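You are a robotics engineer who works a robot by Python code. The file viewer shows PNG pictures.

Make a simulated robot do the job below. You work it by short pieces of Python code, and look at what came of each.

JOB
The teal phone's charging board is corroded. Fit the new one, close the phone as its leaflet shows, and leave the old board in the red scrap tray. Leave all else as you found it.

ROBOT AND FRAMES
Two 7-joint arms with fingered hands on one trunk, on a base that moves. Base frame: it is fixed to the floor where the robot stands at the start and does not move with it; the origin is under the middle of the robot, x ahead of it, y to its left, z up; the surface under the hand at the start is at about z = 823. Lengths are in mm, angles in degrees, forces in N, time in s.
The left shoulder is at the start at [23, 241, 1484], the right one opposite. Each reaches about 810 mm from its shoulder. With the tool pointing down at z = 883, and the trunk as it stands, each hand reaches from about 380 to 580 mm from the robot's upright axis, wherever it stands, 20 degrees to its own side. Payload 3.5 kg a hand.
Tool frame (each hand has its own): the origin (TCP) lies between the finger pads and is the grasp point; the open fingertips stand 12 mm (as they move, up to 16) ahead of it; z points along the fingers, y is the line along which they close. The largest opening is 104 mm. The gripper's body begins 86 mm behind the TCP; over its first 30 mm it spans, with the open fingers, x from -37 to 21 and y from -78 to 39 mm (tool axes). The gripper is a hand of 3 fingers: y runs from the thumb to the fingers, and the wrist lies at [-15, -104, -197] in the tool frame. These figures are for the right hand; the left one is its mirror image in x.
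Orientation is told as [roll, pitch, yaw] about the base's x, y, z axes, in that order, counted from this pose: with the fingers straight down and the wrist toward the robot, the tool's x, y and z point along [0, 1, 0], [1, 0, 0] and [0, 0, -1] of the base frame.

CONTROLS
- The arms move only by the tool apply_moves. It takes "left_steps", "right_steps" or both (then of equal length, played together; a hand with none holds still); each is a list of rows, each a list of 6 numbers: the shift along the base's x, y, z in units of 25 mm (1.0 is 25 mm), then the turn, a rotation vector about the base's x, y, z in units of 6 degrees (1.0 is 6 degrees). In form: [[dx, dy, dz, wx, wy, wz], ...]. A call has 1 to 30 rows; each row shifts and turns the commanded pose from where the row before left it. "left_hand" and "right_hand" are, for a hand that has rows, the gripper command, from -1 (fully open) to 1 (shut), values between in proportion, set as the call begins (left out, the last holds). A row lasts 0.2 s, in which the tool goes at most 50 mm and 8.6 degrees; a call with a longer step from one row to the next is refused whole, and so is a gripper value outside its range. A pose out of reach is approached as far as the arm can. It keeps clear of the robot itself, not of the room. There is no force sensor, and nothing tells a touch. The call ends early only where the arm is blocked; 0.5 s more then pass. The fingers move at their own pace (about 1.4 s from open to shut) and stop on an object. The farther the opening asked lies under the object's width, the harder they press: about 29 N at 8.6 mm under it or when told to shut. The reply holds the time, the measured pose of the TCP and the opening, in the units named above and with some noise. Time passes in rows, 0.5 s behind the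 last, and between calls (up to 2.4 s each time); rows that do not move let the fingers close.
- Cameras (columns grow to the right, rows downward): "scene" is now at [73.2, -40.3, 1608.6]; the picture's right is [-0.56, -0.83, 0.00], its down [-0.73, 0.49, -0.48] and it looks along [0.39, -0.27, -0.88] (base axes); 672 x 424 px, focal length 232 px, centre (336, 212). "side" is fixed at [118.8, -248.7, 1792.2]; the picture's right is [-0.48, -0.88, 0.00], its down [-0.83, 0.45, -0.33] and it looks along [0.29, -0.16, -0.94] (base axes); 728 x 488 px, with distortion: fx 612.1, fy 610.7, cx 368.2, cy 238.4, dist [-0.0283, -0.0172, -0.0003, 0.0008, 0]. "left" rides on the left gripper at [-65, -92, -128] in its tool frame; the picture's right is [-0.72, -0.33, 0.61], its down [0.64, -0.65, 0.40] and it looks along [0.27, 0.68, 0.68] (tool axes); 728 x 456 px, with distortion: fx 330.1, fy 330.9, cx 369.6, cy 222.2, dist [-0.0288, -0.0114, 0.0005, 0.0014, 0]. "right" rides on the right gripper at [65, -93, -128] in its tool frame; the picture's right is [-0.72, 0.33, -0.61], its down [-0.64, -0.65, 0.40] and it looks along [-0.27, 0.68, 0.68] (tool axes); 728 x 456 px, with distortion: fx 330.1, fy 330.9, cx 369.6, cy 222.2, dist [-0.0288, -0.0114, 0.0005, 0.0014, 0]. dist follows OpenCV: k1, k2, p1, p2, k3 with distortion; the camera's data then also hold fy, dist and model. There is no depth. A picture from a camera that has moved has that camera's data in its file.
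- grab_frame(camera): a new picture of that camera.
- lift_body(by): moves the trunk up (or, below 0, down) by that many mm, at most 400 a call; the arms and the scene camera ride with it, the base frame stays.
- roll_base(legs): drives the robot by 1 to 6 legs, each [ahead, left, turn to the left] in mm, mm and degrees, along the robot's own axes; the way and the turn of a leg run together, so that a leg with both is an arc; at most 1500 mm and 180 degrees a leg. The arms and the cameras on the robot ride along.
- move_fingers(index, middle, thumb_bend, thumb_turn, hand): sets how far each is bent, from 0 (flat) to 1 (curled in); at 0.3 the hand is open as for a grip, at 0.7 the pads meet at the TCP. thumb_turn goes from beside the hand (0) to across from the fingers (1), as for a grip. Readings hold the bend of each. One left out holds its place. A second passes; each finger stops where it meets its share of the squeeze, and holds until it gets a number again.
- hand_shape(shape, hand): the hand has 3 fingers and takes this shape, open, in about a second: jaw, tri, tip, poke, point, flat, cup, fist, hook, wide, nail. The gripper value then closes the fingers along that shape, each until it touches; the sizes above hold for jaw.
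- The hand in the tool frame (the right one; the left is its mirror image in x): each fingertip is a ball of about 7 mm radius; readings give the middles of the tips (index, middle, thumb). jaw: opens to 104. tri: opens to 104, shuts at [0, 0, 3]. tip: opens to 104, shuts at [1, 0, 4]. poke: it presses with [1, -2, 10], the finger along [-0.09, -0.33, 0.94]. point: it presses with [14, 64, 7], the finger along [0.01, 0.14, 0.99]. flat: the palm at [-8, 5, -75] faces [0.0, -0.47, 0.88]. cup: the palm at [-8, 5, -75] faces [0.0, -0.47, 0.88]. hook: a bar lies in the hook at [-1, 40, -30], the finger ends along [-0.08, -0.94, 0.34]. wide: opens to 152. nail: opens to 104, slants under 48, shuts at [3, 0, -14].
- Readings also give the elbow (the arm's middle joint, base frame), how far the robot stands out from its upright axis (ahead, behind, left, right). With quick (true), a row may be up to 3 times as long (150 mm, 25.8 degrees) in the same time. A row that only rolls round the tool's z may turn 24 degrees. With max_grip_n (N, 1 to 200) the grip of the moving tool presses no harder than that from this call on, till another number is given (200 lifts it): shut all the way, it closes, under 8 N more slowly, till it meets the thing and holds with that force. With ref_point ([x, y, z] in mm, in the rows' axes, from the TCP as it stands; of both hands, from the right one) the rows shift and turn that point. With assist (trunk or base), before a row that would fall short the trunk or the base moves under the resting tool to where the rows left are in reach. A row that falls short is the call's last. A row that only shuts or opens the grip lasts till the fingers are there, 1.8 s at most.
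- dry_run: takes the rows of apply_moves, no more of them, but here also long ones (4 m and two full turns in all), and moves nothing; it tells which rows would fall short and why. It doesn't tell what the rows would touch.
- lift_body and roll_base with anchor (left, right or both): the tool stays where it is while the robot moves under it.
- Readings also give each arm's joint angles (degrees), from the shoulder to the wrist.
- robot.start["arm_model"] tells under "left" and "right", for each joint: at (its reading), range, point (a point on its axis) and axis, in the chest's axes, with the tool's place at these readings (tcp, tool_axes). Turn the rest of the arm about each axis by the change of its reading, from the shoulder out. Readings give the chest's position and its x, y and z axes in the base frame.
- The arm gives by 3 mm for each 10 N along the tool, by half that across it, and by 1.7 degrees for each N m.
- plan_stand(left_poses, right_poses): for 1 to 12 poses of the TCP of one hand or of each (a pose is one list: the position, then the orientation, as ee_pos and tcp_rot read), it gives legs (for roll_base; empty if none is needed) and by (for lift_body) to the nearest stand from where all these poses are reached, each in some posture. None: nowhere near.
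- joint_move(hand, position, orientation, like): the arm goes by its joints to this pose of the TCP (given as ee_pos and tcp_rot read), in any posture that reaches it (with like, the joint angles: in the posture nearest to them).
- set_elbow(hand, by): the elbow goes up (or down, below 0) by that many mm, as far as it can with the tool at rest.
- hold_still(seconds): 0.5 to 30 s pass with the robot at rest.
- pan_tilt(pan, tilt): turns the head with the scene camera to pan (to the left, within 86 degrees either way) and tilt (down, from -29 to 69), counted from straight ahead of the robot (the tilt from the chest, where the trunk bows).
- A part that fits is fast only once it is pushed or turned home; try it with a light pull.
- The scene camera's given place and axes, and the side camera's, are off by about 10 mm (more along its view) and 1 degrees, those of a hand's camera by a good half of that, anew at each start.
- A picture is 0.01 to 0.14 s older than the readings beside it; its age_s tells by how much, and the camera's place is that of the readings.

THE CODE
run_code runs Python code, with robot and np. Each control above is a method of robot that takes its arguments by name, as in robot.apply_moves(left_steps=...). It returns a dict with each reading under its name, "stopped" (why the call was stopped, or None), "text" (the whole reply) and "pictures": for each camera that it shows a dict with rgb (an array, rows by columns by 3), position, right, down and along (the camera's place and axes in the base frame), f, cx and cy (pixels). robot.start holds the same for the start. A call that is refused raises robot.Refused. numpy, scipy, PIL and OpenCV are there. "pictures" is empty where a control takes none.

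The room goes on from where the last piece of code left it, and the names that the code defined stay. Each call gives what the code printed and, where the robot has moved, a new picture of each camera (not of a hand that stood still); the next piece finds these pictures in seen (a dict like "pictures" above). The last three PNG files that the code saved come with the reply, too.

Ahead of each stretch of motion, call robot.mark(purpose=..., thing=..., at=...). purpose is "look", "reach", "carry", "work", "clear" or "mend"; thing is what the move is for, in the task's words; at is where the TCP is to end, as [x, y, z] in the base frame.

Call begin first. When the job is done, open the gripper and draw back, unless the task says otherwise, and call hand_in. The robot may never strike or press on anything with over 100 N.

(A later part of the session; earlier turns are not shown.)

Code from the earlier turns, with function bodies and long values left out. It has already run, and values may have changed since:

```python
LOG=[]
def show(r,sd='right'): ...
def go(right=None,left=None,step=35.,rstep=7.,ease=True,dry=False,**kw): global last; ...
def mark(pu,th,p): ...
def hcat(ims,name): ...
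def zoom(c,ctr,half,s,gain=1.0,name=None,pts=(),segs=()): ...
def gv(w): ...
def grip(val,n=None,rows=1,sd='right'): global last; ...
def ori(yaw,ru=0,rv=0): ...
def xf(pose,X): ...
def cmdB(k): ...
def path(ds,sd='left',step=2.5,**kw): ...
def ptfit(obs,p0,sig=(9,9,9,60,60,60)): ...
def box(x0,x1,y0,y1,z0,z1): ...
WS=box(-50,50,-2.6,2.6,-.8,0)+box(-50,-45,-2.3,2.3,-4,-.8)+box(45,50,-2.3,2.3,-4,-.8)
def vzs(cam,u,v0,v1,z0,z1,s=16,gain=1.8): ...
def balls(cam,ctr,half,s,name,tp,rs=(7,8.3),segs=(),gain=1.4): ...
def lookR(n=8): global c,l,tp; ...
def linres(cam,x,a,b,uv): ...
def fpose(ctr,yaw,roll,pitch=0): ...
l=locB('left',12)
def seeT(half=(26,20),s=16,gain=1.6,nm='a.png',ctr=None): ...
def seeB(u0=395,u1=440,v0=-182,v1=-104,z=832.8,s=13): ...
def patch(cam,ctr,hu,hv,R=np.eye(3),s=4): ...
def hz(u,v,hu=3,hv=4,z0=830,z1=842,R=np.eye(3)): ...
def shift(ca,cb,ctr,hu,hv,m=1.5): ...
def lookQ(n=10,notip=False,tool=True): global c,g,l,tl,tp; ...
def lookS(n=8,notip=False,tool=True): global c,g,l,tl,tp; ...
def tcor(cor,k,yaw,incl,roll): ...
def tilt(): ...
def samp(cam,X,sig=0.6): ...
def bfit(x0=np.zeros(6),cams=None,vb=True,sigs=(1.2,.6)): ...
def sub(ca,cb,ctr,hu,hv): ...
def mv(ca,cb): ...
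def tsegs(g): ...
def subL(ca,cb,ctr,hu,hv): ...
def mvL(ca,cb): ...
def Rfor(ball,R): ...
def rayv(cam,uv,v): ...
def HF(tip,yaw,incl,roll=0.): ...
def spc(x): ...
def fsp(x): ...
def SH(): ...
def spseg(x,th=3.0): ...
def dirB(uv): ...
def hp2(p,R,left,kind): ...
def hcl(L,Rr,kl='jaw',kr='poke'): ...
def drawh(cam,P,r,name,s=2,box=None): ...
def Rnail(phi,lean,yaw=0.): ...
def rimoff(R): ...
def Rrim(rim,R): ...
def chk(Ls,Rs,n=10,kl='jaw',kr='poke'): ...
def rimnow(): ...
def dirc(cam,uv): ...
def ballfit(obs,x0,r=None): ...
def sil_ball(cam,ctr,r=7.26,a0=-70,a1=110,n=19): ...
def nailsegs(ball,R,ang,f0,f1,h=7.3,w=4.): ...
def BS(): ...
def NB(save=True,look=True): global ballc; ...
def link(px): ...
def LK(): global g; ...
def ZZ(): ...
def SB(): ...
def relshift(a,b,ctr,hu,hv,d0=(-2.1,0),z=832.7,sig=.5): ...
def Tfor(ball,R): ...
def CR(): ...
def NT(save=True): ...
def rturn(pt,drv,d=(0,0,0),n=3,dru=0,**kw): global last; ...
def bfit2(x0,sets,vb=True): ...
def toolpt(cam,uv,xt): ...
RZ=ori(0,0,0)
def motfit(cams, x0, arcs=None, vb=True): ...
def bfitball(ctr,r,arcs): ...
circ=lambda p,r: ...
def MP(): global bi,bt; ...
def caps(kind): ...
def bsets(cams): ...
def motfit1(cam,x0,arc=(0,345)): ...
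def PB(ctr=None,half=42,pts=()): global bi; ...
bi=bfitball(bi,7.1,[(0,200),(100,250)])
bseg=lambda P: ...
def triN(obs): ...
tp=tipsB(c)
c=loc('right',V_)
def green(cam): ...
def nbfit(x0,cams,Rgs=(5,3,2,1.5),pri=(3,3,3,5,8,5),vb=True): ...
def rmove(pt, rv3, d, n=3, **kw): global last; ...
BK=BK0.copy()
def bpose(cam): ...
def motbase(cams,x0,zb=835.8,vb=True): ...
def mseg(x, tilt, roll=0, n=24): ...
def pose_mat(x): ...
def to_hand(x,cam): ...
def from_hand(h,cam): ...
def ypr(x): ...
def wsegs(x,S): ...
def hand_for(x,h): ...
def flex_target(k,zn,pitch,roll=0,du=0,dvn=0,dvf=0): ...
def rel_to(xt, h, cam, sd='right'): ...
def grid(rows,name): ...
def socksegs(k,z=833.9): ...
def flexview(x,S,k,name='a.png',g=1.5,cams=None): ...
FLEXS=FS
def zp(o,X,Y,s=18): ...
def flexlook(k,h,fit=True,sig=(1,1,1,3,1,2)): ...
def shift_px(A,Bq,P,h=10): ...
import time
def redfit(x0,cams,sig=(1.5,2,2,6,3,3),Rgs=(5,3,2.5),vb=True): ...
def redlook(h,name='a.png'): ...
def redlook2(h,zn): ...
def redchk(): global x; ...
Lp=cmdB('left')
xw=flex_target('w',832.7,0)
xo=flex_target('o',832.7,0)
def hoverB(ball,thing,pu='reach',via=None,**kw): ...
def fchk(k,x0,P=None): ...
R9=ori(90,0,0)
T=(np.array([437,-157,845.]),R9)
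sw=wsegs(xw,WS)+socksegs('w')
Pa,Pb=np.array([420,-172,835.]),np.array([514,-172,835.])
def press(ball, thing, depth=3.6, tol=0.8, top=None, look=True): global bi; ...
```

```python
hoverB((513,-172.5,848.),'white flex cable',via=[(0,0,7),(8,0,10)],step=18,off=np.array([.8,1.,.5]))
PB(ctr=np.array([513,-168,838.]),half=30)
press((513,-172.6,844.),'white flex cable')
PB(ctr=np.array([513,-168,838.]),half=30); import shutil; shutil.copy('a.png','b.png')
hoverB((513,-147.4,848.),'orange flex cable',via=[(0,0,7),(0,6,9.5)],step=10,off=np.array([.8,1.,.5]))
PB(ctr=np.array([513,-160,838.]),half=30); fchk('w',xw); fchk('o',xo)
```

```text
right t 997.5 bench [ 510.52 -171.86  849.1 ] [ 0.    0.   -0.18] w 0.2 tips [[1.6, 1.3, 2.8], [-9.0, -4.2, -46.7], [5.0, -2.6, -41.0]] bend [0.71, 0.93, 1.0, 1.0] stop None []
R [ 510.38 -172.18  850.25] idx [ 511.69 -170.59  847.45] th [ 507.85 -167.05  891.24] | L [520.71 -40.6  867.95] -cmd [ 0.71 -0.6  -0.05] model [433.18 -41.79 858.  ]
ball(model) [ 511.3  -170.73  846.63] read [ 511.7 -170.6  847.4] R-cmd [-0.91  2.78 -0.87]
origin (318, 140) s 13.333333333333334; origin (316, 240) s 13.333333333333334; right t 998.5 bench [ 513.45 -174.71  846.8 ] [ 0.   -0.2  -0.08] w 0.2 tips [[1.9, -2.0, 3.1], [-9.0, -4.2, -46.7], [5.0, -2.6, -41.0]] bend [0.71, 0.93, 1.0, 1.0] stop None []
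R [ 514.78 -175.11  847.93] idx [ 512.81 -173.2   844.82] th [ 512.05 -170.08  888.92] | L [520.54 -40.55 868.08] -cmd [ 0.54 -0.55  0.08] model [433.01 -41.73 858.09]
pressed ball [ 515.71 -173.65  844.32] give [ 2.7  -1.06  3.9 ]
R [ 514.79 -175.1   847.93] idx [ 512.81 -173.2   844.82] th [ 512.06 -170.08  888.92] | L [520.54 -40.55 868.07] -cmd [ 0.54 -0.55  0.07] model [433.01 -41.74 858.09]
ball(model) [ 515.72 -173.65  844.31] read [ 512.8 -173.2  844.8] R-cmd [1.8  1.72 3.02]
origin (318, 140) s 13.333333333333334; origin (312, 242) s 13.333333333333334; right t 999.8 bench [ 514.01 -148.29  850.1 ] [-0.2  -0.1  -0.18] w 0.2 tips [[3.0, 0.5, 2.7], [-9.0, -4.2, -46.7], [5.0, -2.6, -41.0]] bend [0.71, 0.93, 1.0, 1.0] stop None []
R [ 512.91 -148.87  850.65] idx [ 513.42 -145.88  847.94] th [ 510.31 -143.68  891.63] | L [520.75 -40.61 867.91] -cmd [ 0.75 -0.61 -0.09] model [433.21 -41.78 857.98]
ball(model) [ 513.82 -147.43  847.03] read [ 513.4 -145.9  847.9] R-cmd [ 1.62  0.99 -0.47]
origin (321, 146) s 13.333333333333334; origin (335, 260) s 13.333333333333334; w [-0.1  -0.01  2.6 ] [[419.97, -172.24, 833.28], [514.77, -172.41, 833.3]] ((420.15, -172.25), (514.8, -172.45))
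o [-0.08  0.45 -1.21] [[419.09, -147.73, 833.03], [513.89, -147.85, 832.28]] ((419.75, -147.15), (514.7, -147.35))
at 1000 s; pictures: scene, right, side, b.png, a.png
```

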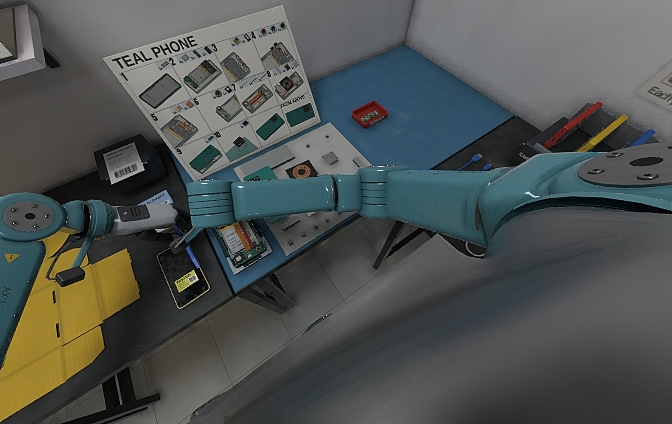

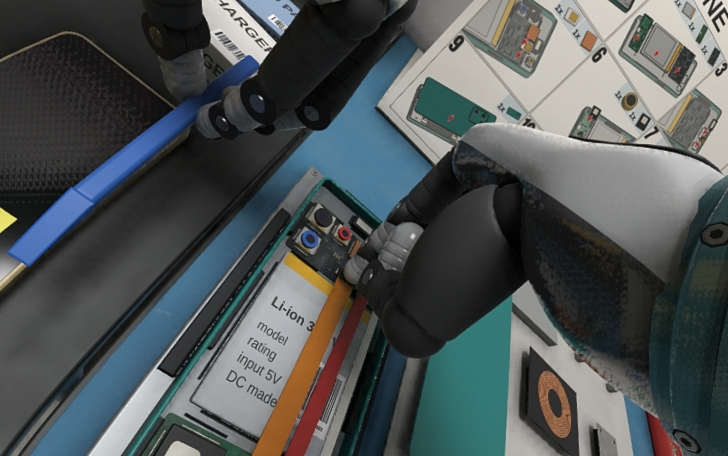

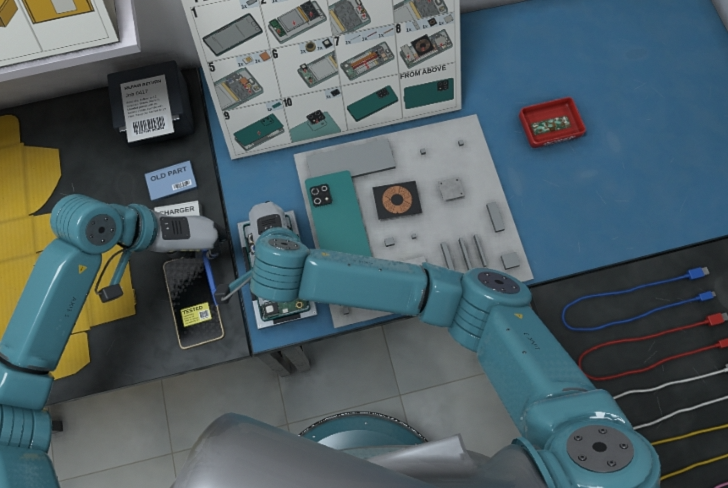

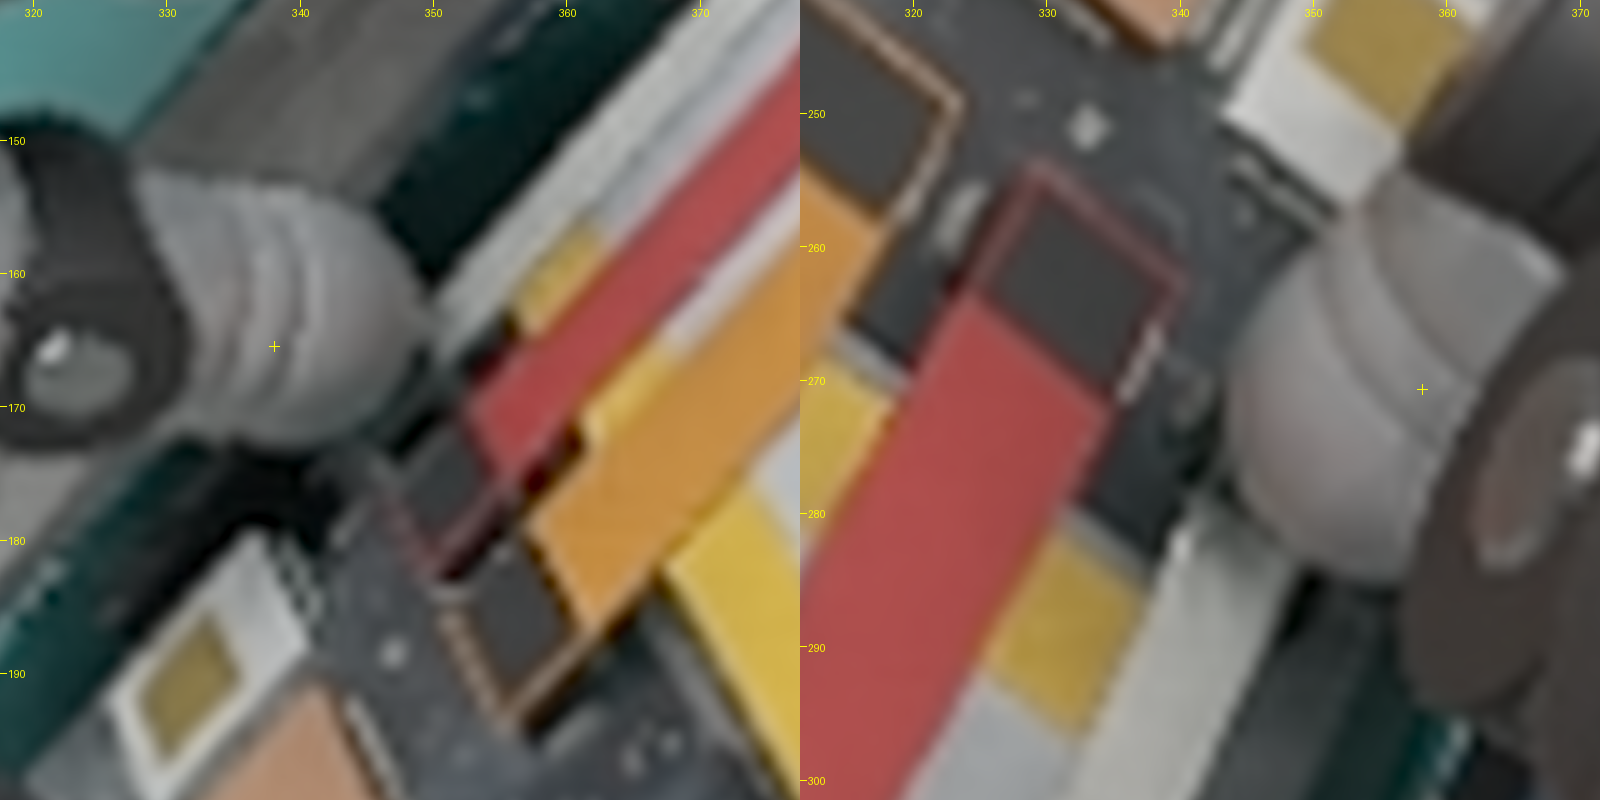

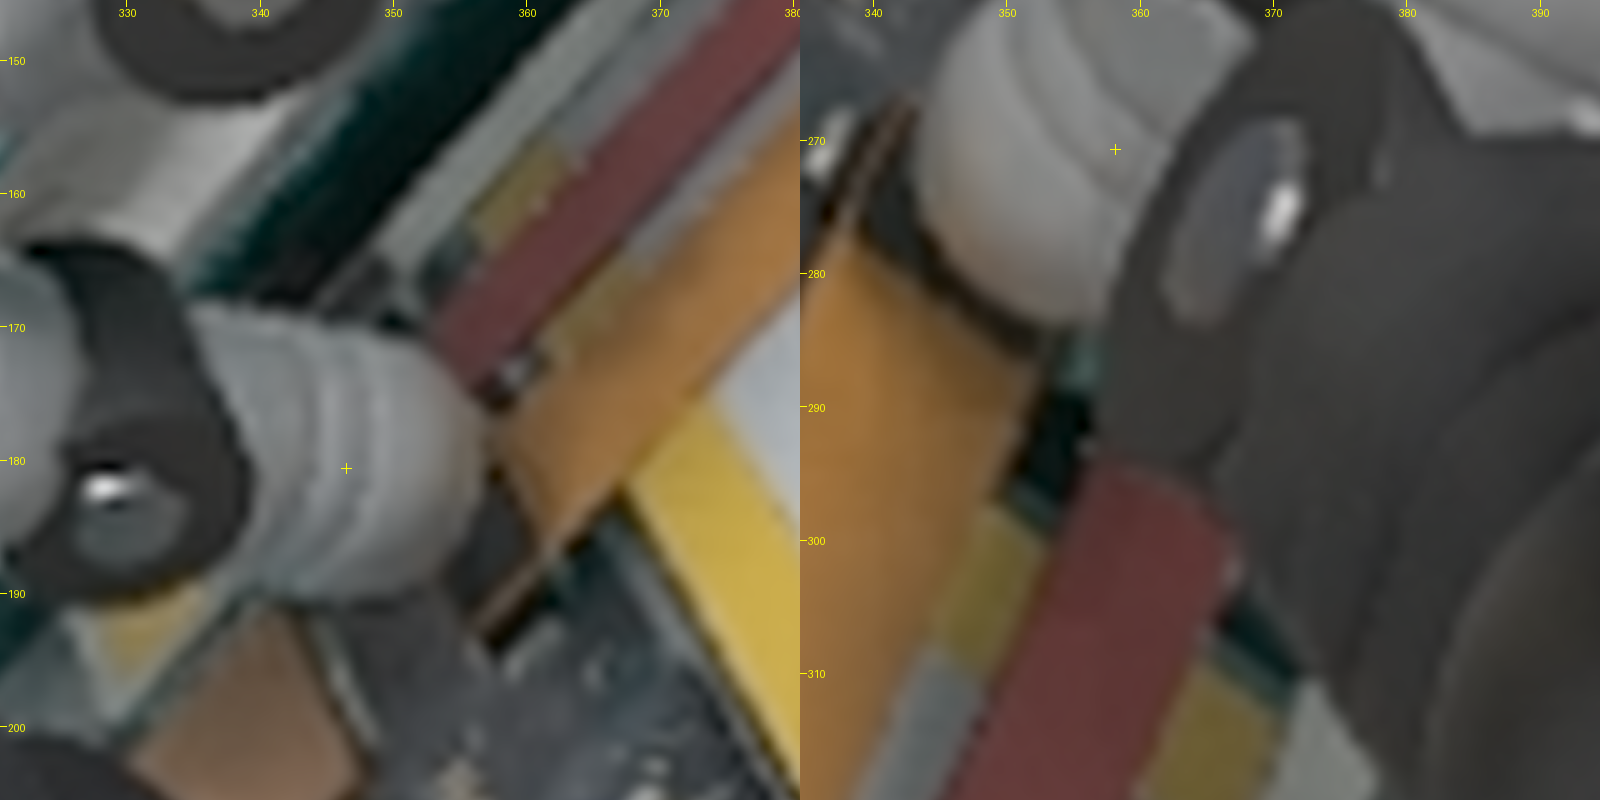

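```python
press((513,-147.4,844.),'orange flex cable')
RN=ori(90,-2,0); T=(np.array([436,-158.5,860.]),RN)
p0,R0_=cmdB('right')
chk([Lp]*3,[(p0,R0_),(p0+[-5,-3,16],R0_),T],n=5)
mark('mend','red flex cable',T[0])
go(right=[(p0+[0,0,9],R0_),(p0+[-8,-4,18],R0_),T])
r=robot.hand_shape(shape='nail',hand='right'); last=r; LOG.append(r); show(r,'right')
grip(gv(11),rows=2)
lookS(tool=False); XR=fchk('r',fpose([467,-159.3,837.6],-1.7,-1,.8)); fchk('o',xo); fchk('w',xw)
print(to_hand(np.r_[xf(XR,[(-35,0,0)])[0],XR[3:]],c)[0].round(2))
```

```text
right t 1001.1 bench [ 512.14 -146.3   845.9 ] [ 0.1  -0.3  -0.18] w 0.2 tips [[2.4, -0.7, 2.0], [-9.0, -4.2, -46.7], [5.0, -2.6, -41.0]] bend [0.71, 0.93, 1.0, 1.0] stop None []
R [ 511.52 -146.9   847.57] idx [ 510.84 -144.5   845.57] th [ 508.79 -141.94  888.56] | L [520.68 -40.66 867.81] -cmd [ 0.68 -0.66 -0.19] model [433.15 -41.84 857.87]
pressed ball [ 512.45 -145.44  843.95] give [-0.56  1.94  3.53]
[(47, 833, 856), (48, 837, 856), (49, 841, 856), (49, 845, 856), (50, 849, 856), (50, 849, 856), (41, 849, 856), (39, 849, 856), (48, 849, 856), (56, 849, 856)]
right t 1004.7 bench [ 436.31 -157.98  859.7 ] [ 0.    1.8  89.62] w 0.2 tips [[1.3, 1.5, 3.1], [-9.0, -4.2, -46.7], [5.0, -2.6, -41.0]] bend [0.71, 0.93, 1.0, 1.0] stop None []
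right t 1005.6 bench [ 435.82 -157.7   859.6 ] [ 0.1   1.8  89.52] w 96.6 tips [[0.1, 56.8, 2.6], [-9.0, -4.2, -46.7], [1.0, -57.3, 2.9]] bend [0.31, 0.93, 0.33, 0.97] stop None []
right t 1007.8 bench [ 435.94 -157.77  859.6 ] [ 0.1   1.8  89.52] w 10.8 tips [[3.2, 11.8, -12.8], [-9.0, -4.2, -46.7], [2.2, -12.8, -14.5]] bend [0.74, 0.93, 0.5, 1.0] stop None []
R [ 436.77 -157.27  859.11] idx [ 433.65 -145.05  871.54] th [ 434.42 -169.59  873.99] | L [520.7  -40.72 867.82] -cmd [ 0.7  -0.72 -0.18] model [433.16 -41.88 857.87]
r [-1.94  0.86 -2.51] [[419.71, -158.18, 834.07], [514.45, -161.39, 832.65]] ((420.0, -160.55), (514.8, -160.85))
o [ 0.24 -0.02 -2.39] [[419.87, -147.79, 832.9], [514.67, -147.38, 832.93]] ((419.75, -147.15), (514.7, -147.35))
w [ 0.03 -0.    0.84] [[419.78, -172.59, 833.09], [514.58, -172.55, 833.1]] ((420.15, -172.25), (514.8, -172.45))
[ 4.63 -0.55 21.25]
at 1008 s; pictures: scene, right, side
```

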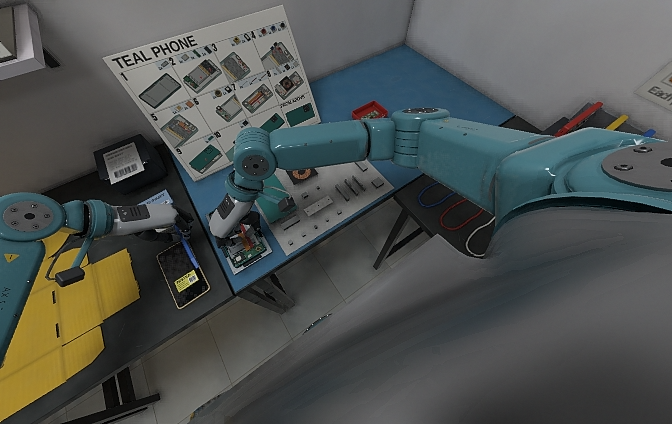

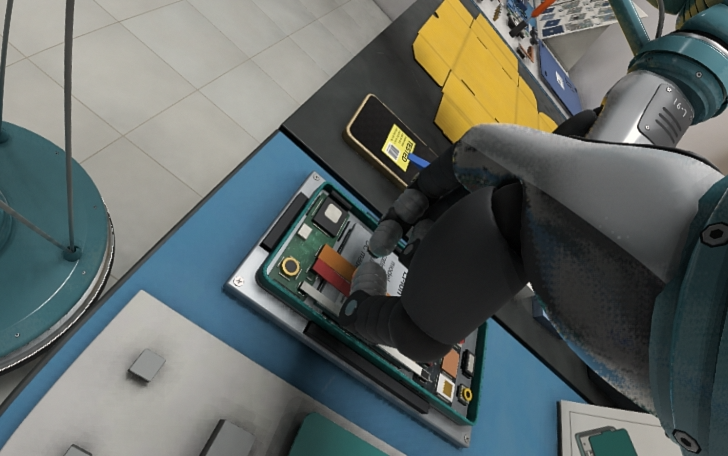

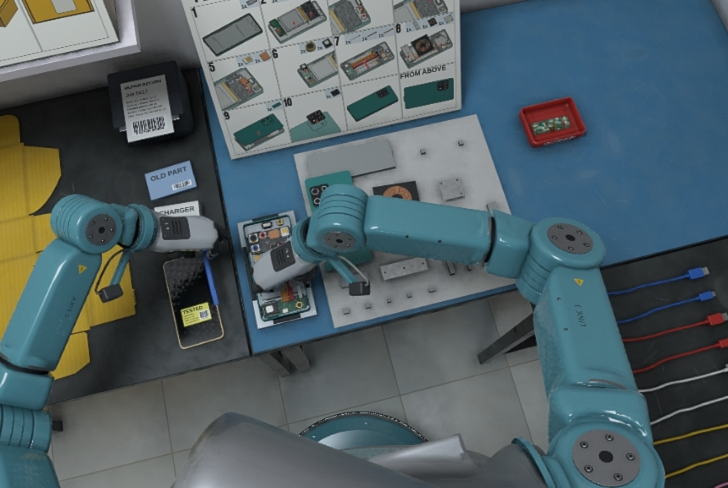

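```python
RN=ori(90,0.7,0); off=c['tcp']-cmdB('right')[0]
T=np.array([436.,-157.8,834.]); mark('mend','red flex cable',T)
go(right=[(T-off,RN)],step=9)
lookS(tool=False); lW2=l
Pn=np.array([432,-158,838.])
hcat([zoom(l,Pn,(40,40),11,gain=1.6,pts=[tp[0],tp[2]]),zoom(c,Pn,(45,45),9.8,gain=1.6,pts=[tp[0],tp[2]])],'a.png')
```

```text
right t 1008.9 bench [ 438.12 -157.4   835.9 ] [-0.2  -0.7  89.52] w 10.9 tips [[3.3, 12.9, -12.9], [-9.0, -4.2, -46.7], [3.0, -13.8, -14.7]] bend [0.74, 0.93, 0.5, 1.0] stop None []
R [ 438.32 -158.19  836.4 ] idx [ 435.05 -145.42  849.44] th [ 435.11 -172.15  850.91] | L [520.69 -40.79 867.85] -cmd [ 0.69 -0.79 -0.15] model [433.15 -41.97 857.9 ]
origin (387, 55) s 11; origin (312, 218) s 9.8;
at 1009 s; pictures: scene, right, side, a.png
```

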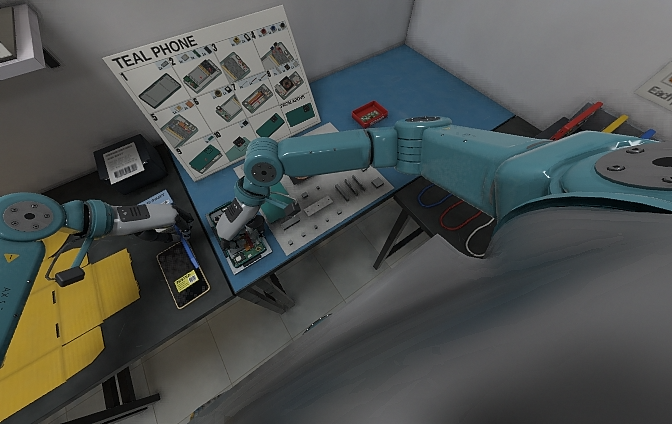

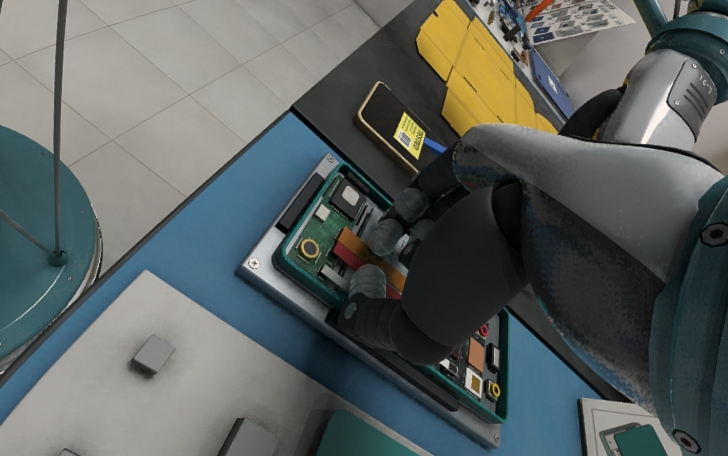

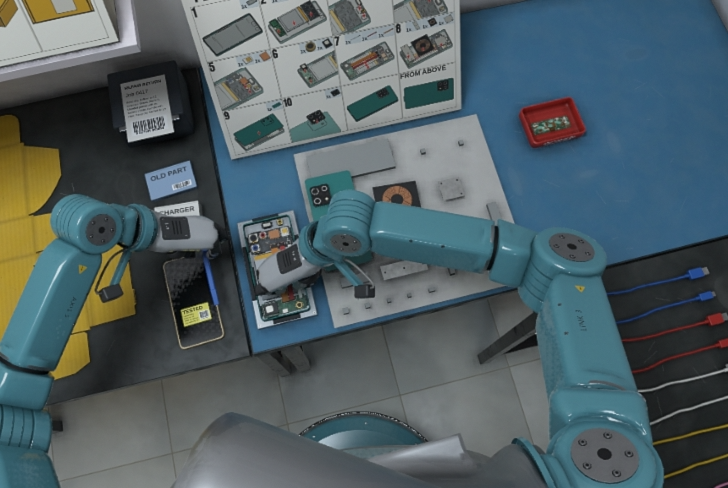

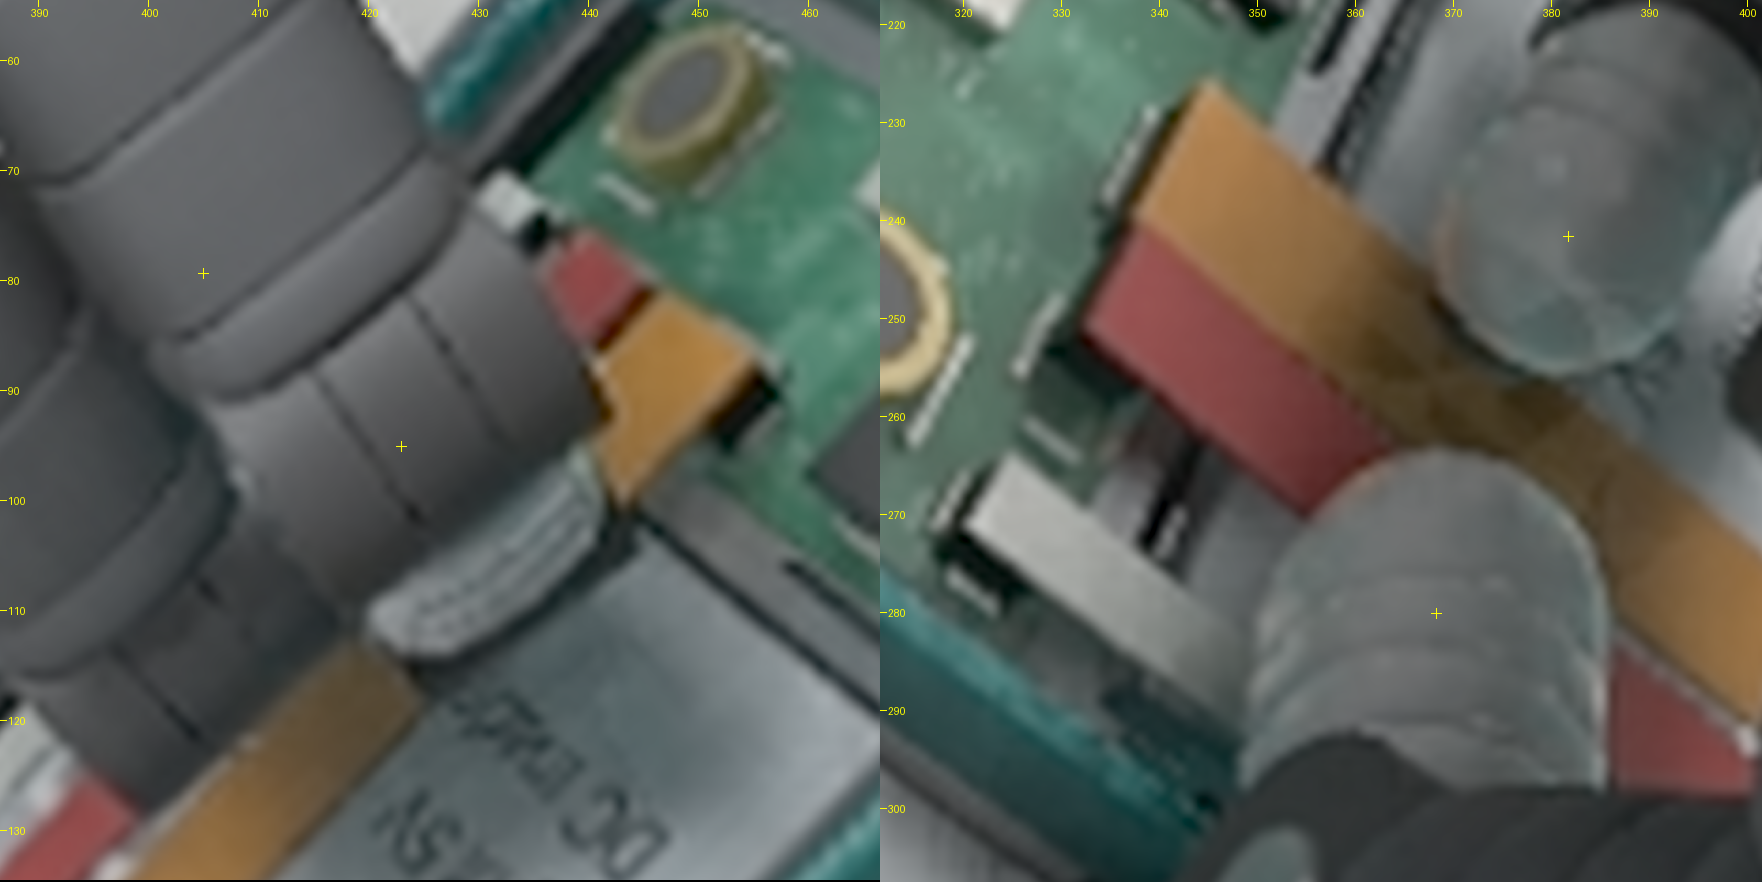

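```python
path([(-1.8,.9,-3.5),(0,0,-2.6)],sd='right',step=1.5)
lookS(tool=False); print((c['tcp']-cmdB('right')[0]).round(2))
def phshift(ref): 
    print('phone shift px',[shift_px(ref,l,P_) for P_ in [(410,-120,836),(545,-118,837),(408,-168,835),(533,-172,834)]])
phshift(lW2)
def nv():
    hcat([zoom(l,Pn,(40,40),11,gain=1.6,pts=[tp[0],tp[2]]),zoom(c,Pn,(45,45),9.8,gain=1.6,pts=[tp[0],tp[2]])],'a.png')
nv()
```

```text
right t 1010.1 bench [ 436.45 -156.18  829.1 ] [-0.3  -0.8  89.52] w 11.0 tips [[2.5, 12.9, -14.2], [-9.0, -4.2, -46.7], [3.0, -13.8, -14.7]] bend [0.74, 0.93, 0.5, 1.0] stop None []
R [ 435.93 -155.69  830.26] idx [ 433.47 -142.95  844.62] th [ 432.72 -169.65  844.76] | L [520.72 -40.66 867.95] -cmd [ 0.72 -0.66 -0.05] model [433.19 -41.82 858.  ]
[2.5  2.45 1.47]
phone shift px [(array([0.2, 0. ]), 1.0), (array([0. , 0.2]), 1.0), (array([0.2, 0. ]), 0.98), (array([0., 0.]), 1.0)]
origin (387, 55) s 11; origin (321, 221) s 9.8;
at 1010 s; pictures: scene, right, side, a.png
```

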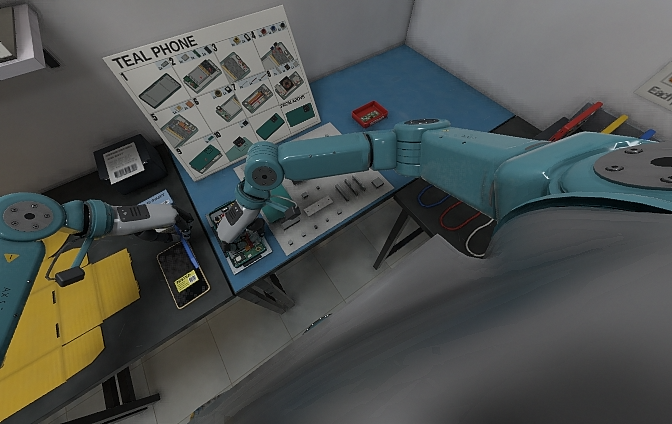

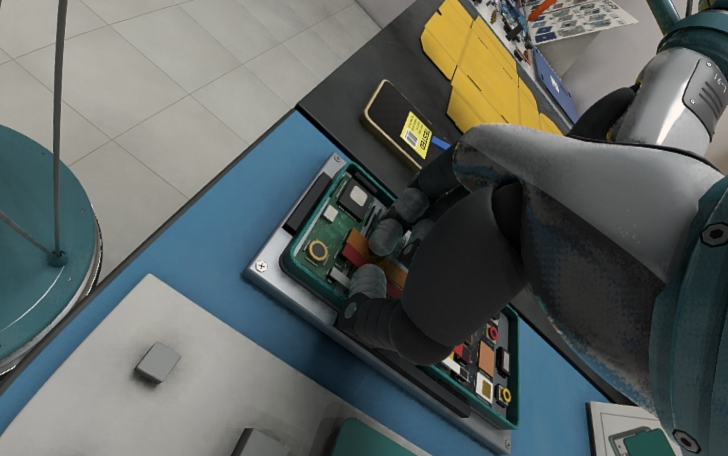

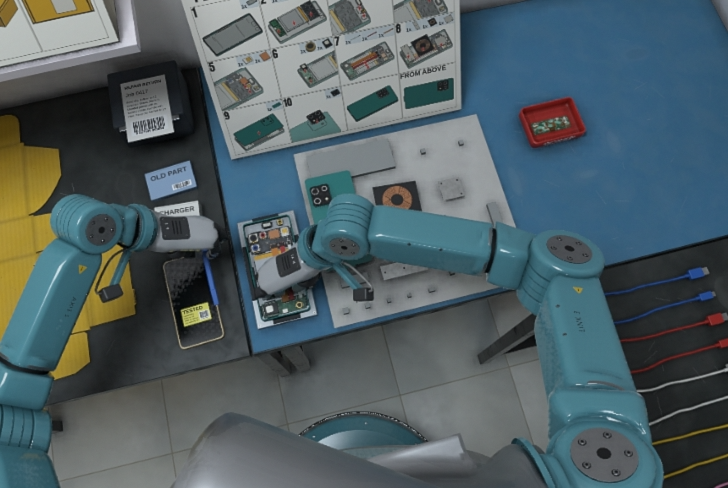

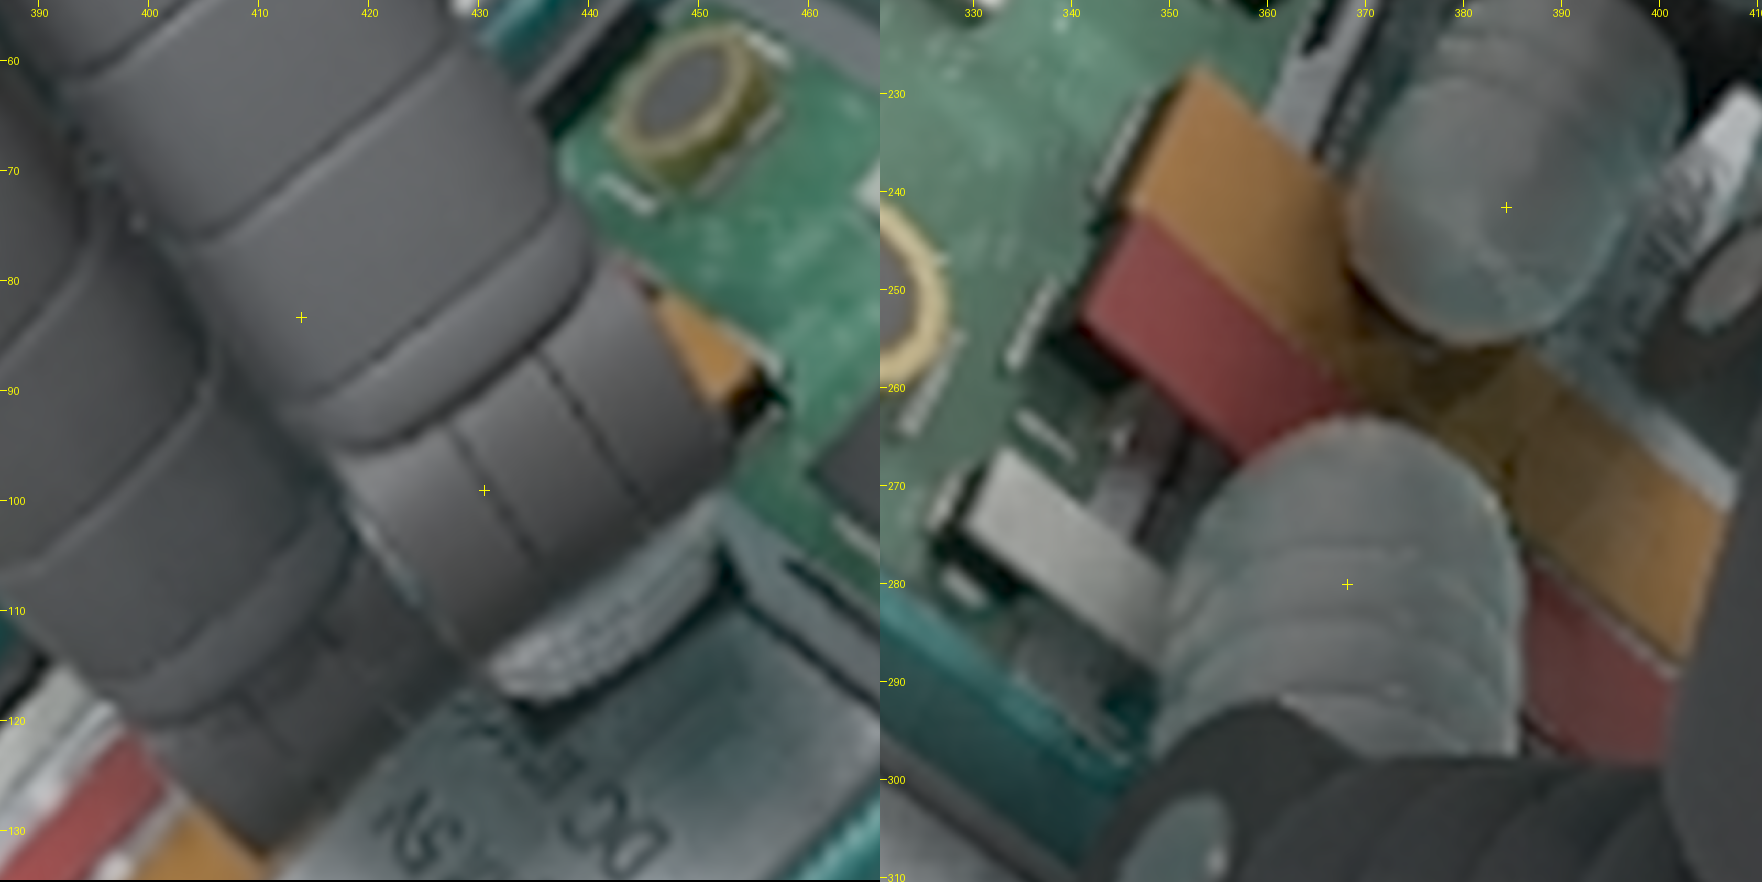

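```python
grip(1,8,rows=4)
lookS(tool=False); print((c['tcp']-cmdB('right')[0]).round(2)); phshift(lW2)
x=fchk('r',XR)
flexview(XR,FLEXS('r'),'r','b.png'); nv()
```

```text
right t 1011.7 bench [ 434.89 -155.36  827.8 ] [-0.2  -0.8  89.62] w 4.2 tips [[3.7, 6.5, -15.1], [-7.9, -3.7, -53.8], [2.1, -11.5, -15.1]] bend [0.76, 0.97, 0.5, 1.0] stop None []
R [ 435.11 -155.47  829.39] idx [ 431.4  -149.15  844.56] th [ 432.85 -167.16  844.32] | L [520.69 -40.44 868.08] -cmd [ 0.69 -0.44  0.08] model [433.16 -41.62 858.12]
[1.67 2.66 0.6 ]
phone shift px [(array([0., 0.]), 1.0), (array([0. , 0.2]), 1.0), (array([0., 0.]), 0.96), (array([-0.2,  0.2]), 1.0)]
r [-1.86  0.97 -2.53] [[419.5, -158.35, 834.17], [514.24, -161.44, 832.56]] ((420.0, -160.55), (514.8, -160.85))
origin (427, 68) s 18; origin (338, 163) s 18; origin (329, 239) s 18; origin (427, 68) s 18; origin (338, 163) s 18; origin (329, 239) s 18; origin (387, 55) s 11; origin (323, 221) s 9.8;
at 1012 s; pictures: scene, right, side, b.png, a.png
```

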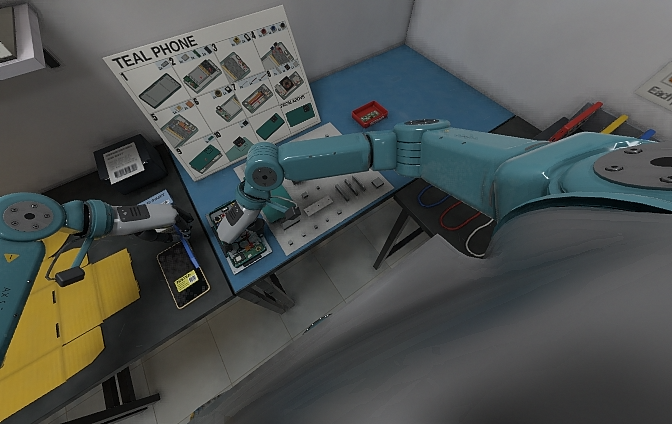

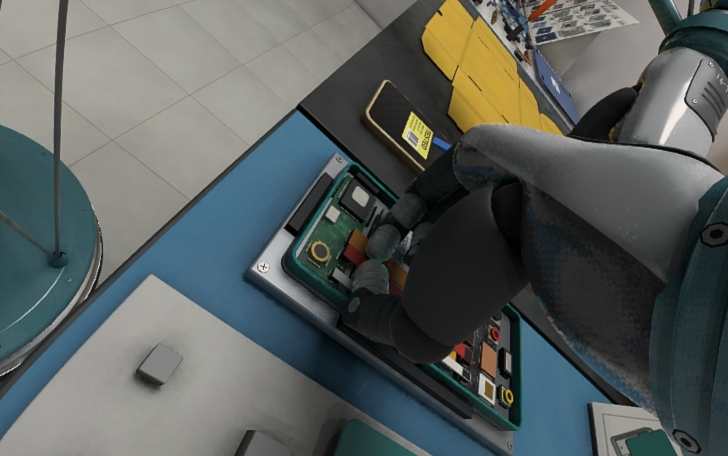

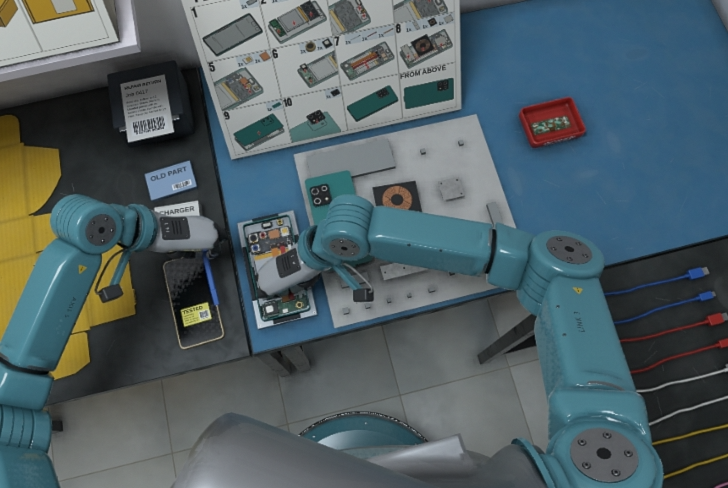

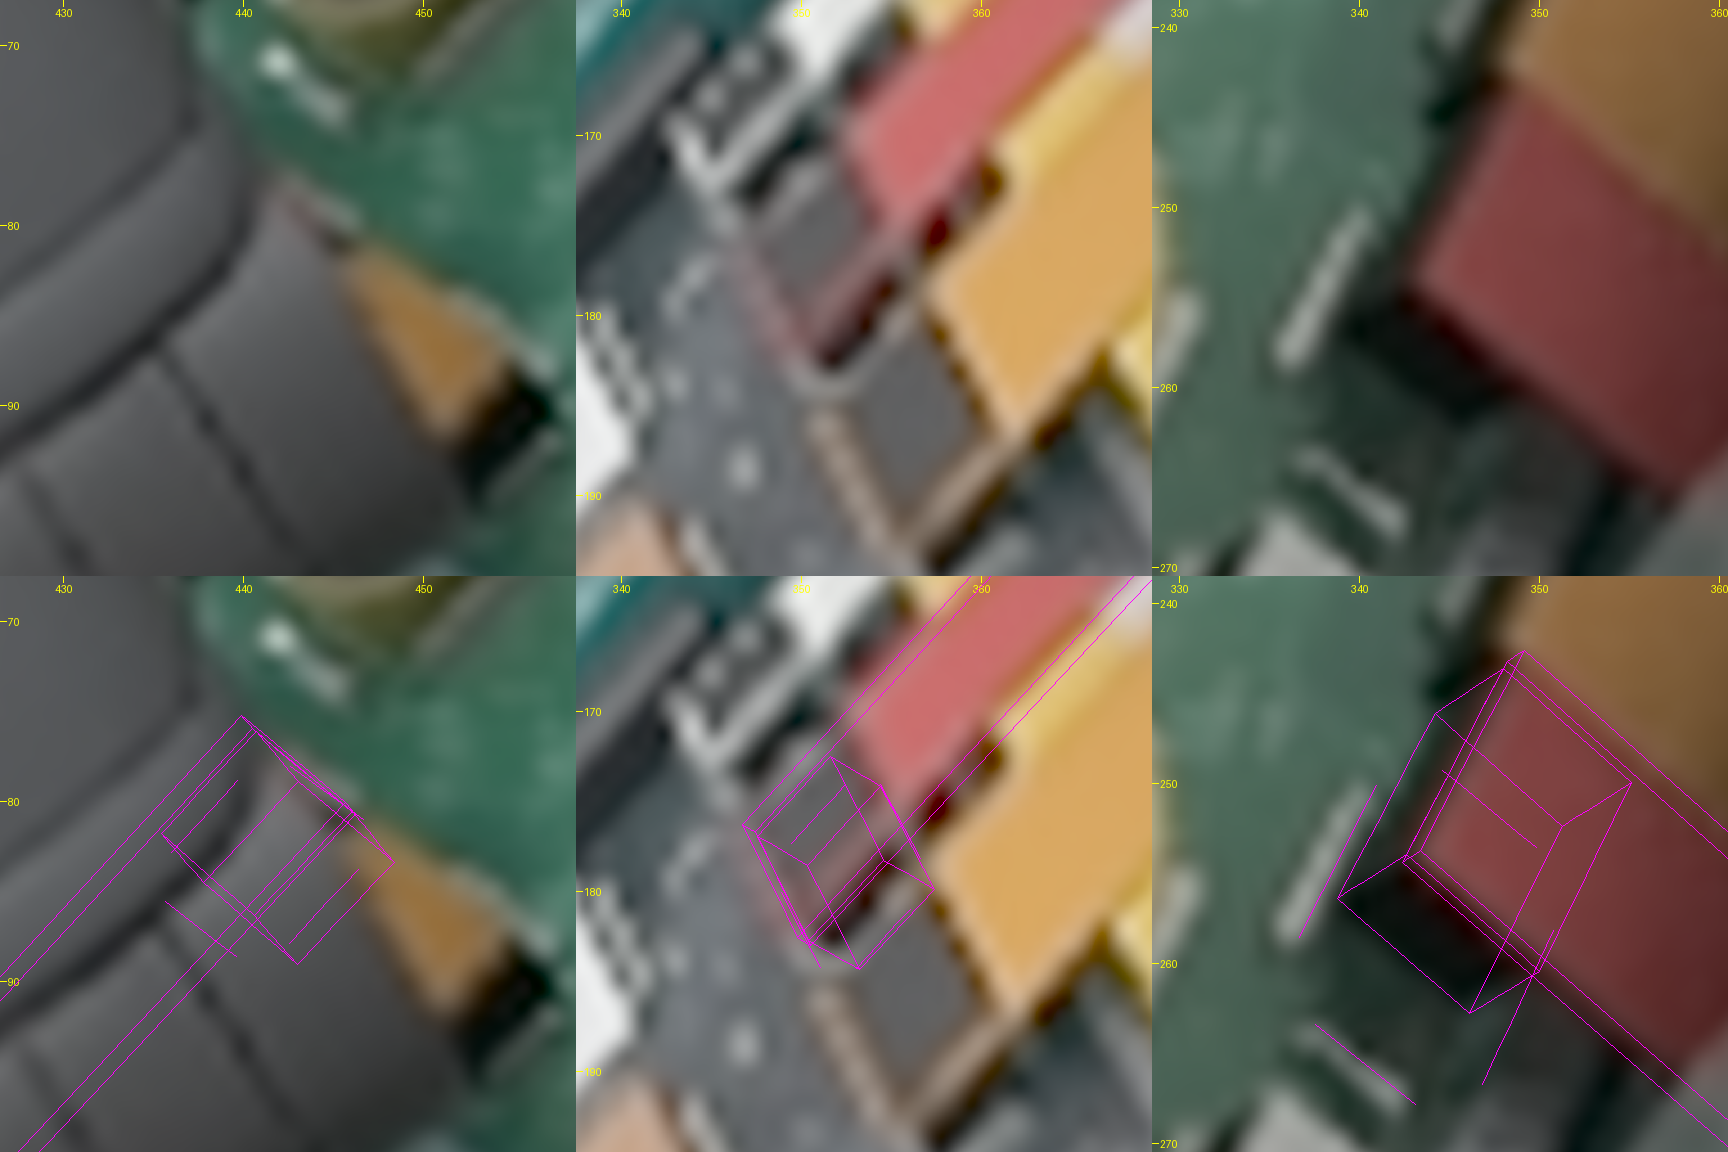

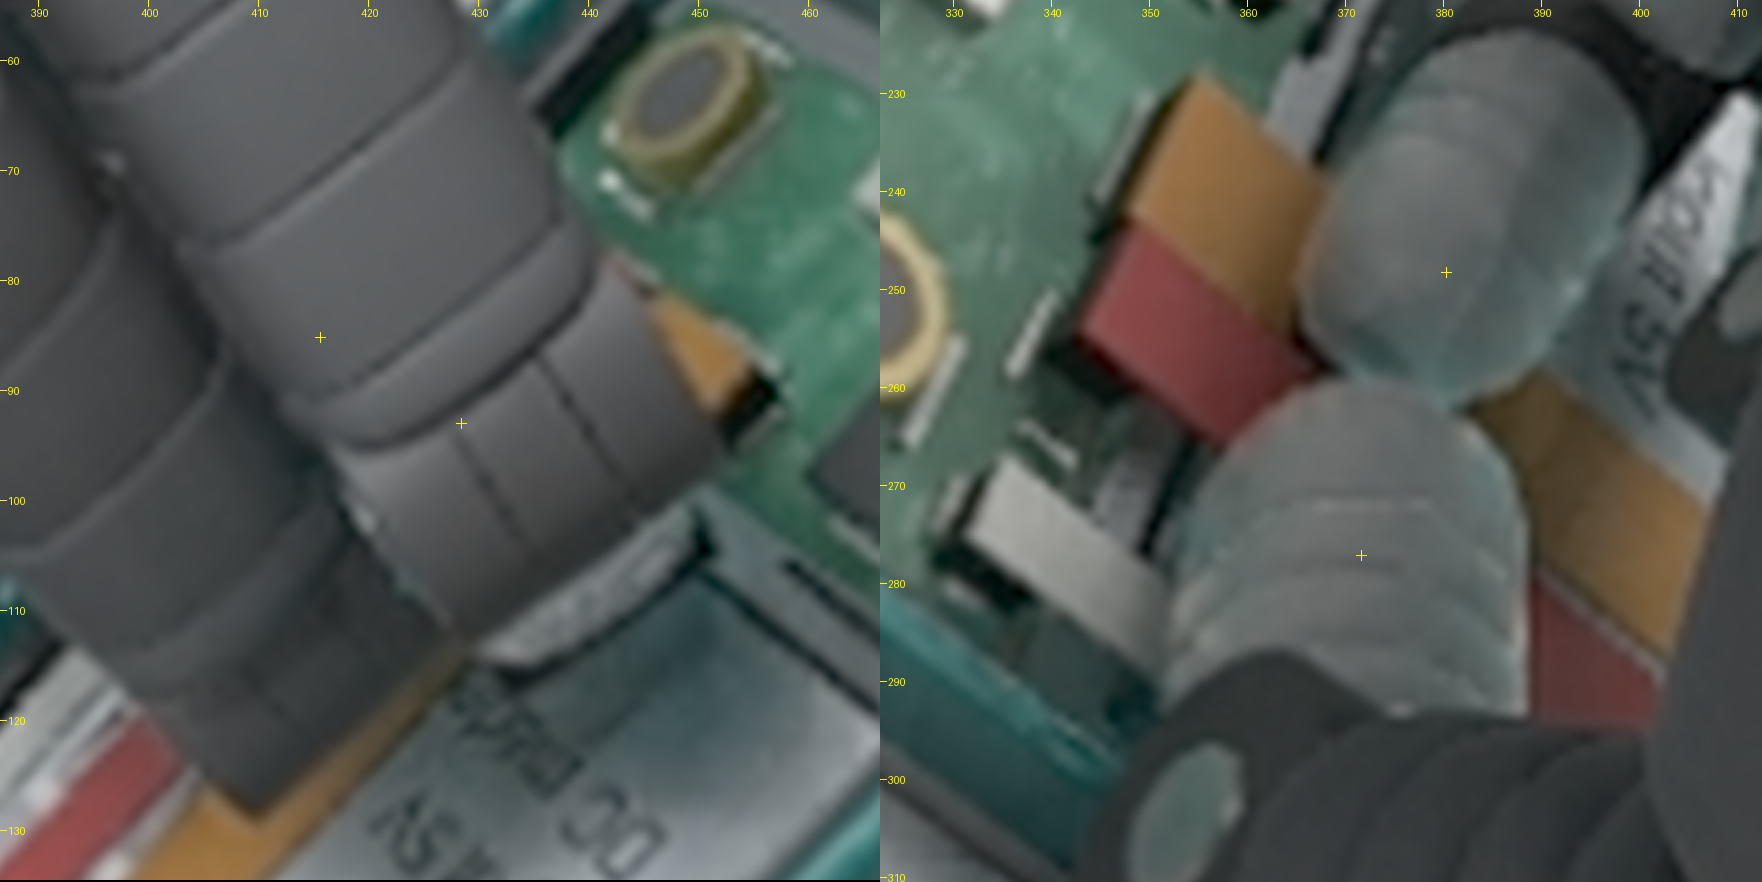

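```python
grip(1,16,rows=3)
lookS(tool=False); print((c['tcp']-cmdB('right')[0]).round(2)); phshift(lW2)
x=fchk('r',XR)
flexview(XR,FLEXS('r'),'r','b.png')
```

```text
right t 1012.4 bench [ 434.91 -155.45  827.8 ] [-0.2  -0.8  89.62] w 4.2 tips [[3.7, 6.5, -15.1], [-7.9, -4.5, -51.7], [2.1, -11.5, -15.1]] bend [0.76, 0.96, 0.5, 1.0] stop None []
R [ 435.1  -155.52  829.4 ] idx [ 431.4  -149.2   844.57] th [ 432.85 -167.21  844.33] | L [520.67 -40.45 868.1 ] -cmd [ 0.67 -0.45  0.1 ] model [433.14 -41.62 858.14]
[1.67 2.61 0.61]
phone shift px [(array([0., 0.]), 1.0), (array([0. , 0.2]), 1.0), (array([0., 0.]), 0.96), (array([-0.2,  0.2]), 1.0)]
r [-1.81  1.1  -3.45] [[419.37, -158.52, 834.28], [514.1, -161.51, 832.46]] ((420.0, -160.55), (514.8, -160.85))
origin (427, 68) s 18; origin (338, 163) s 18; origin (329, 238) s 18; origin (427, 68) s 18; origin (338, 163) s 18; origin (329, 238) s 18;
at 1012 s; pictures: scene, side, b.png
```

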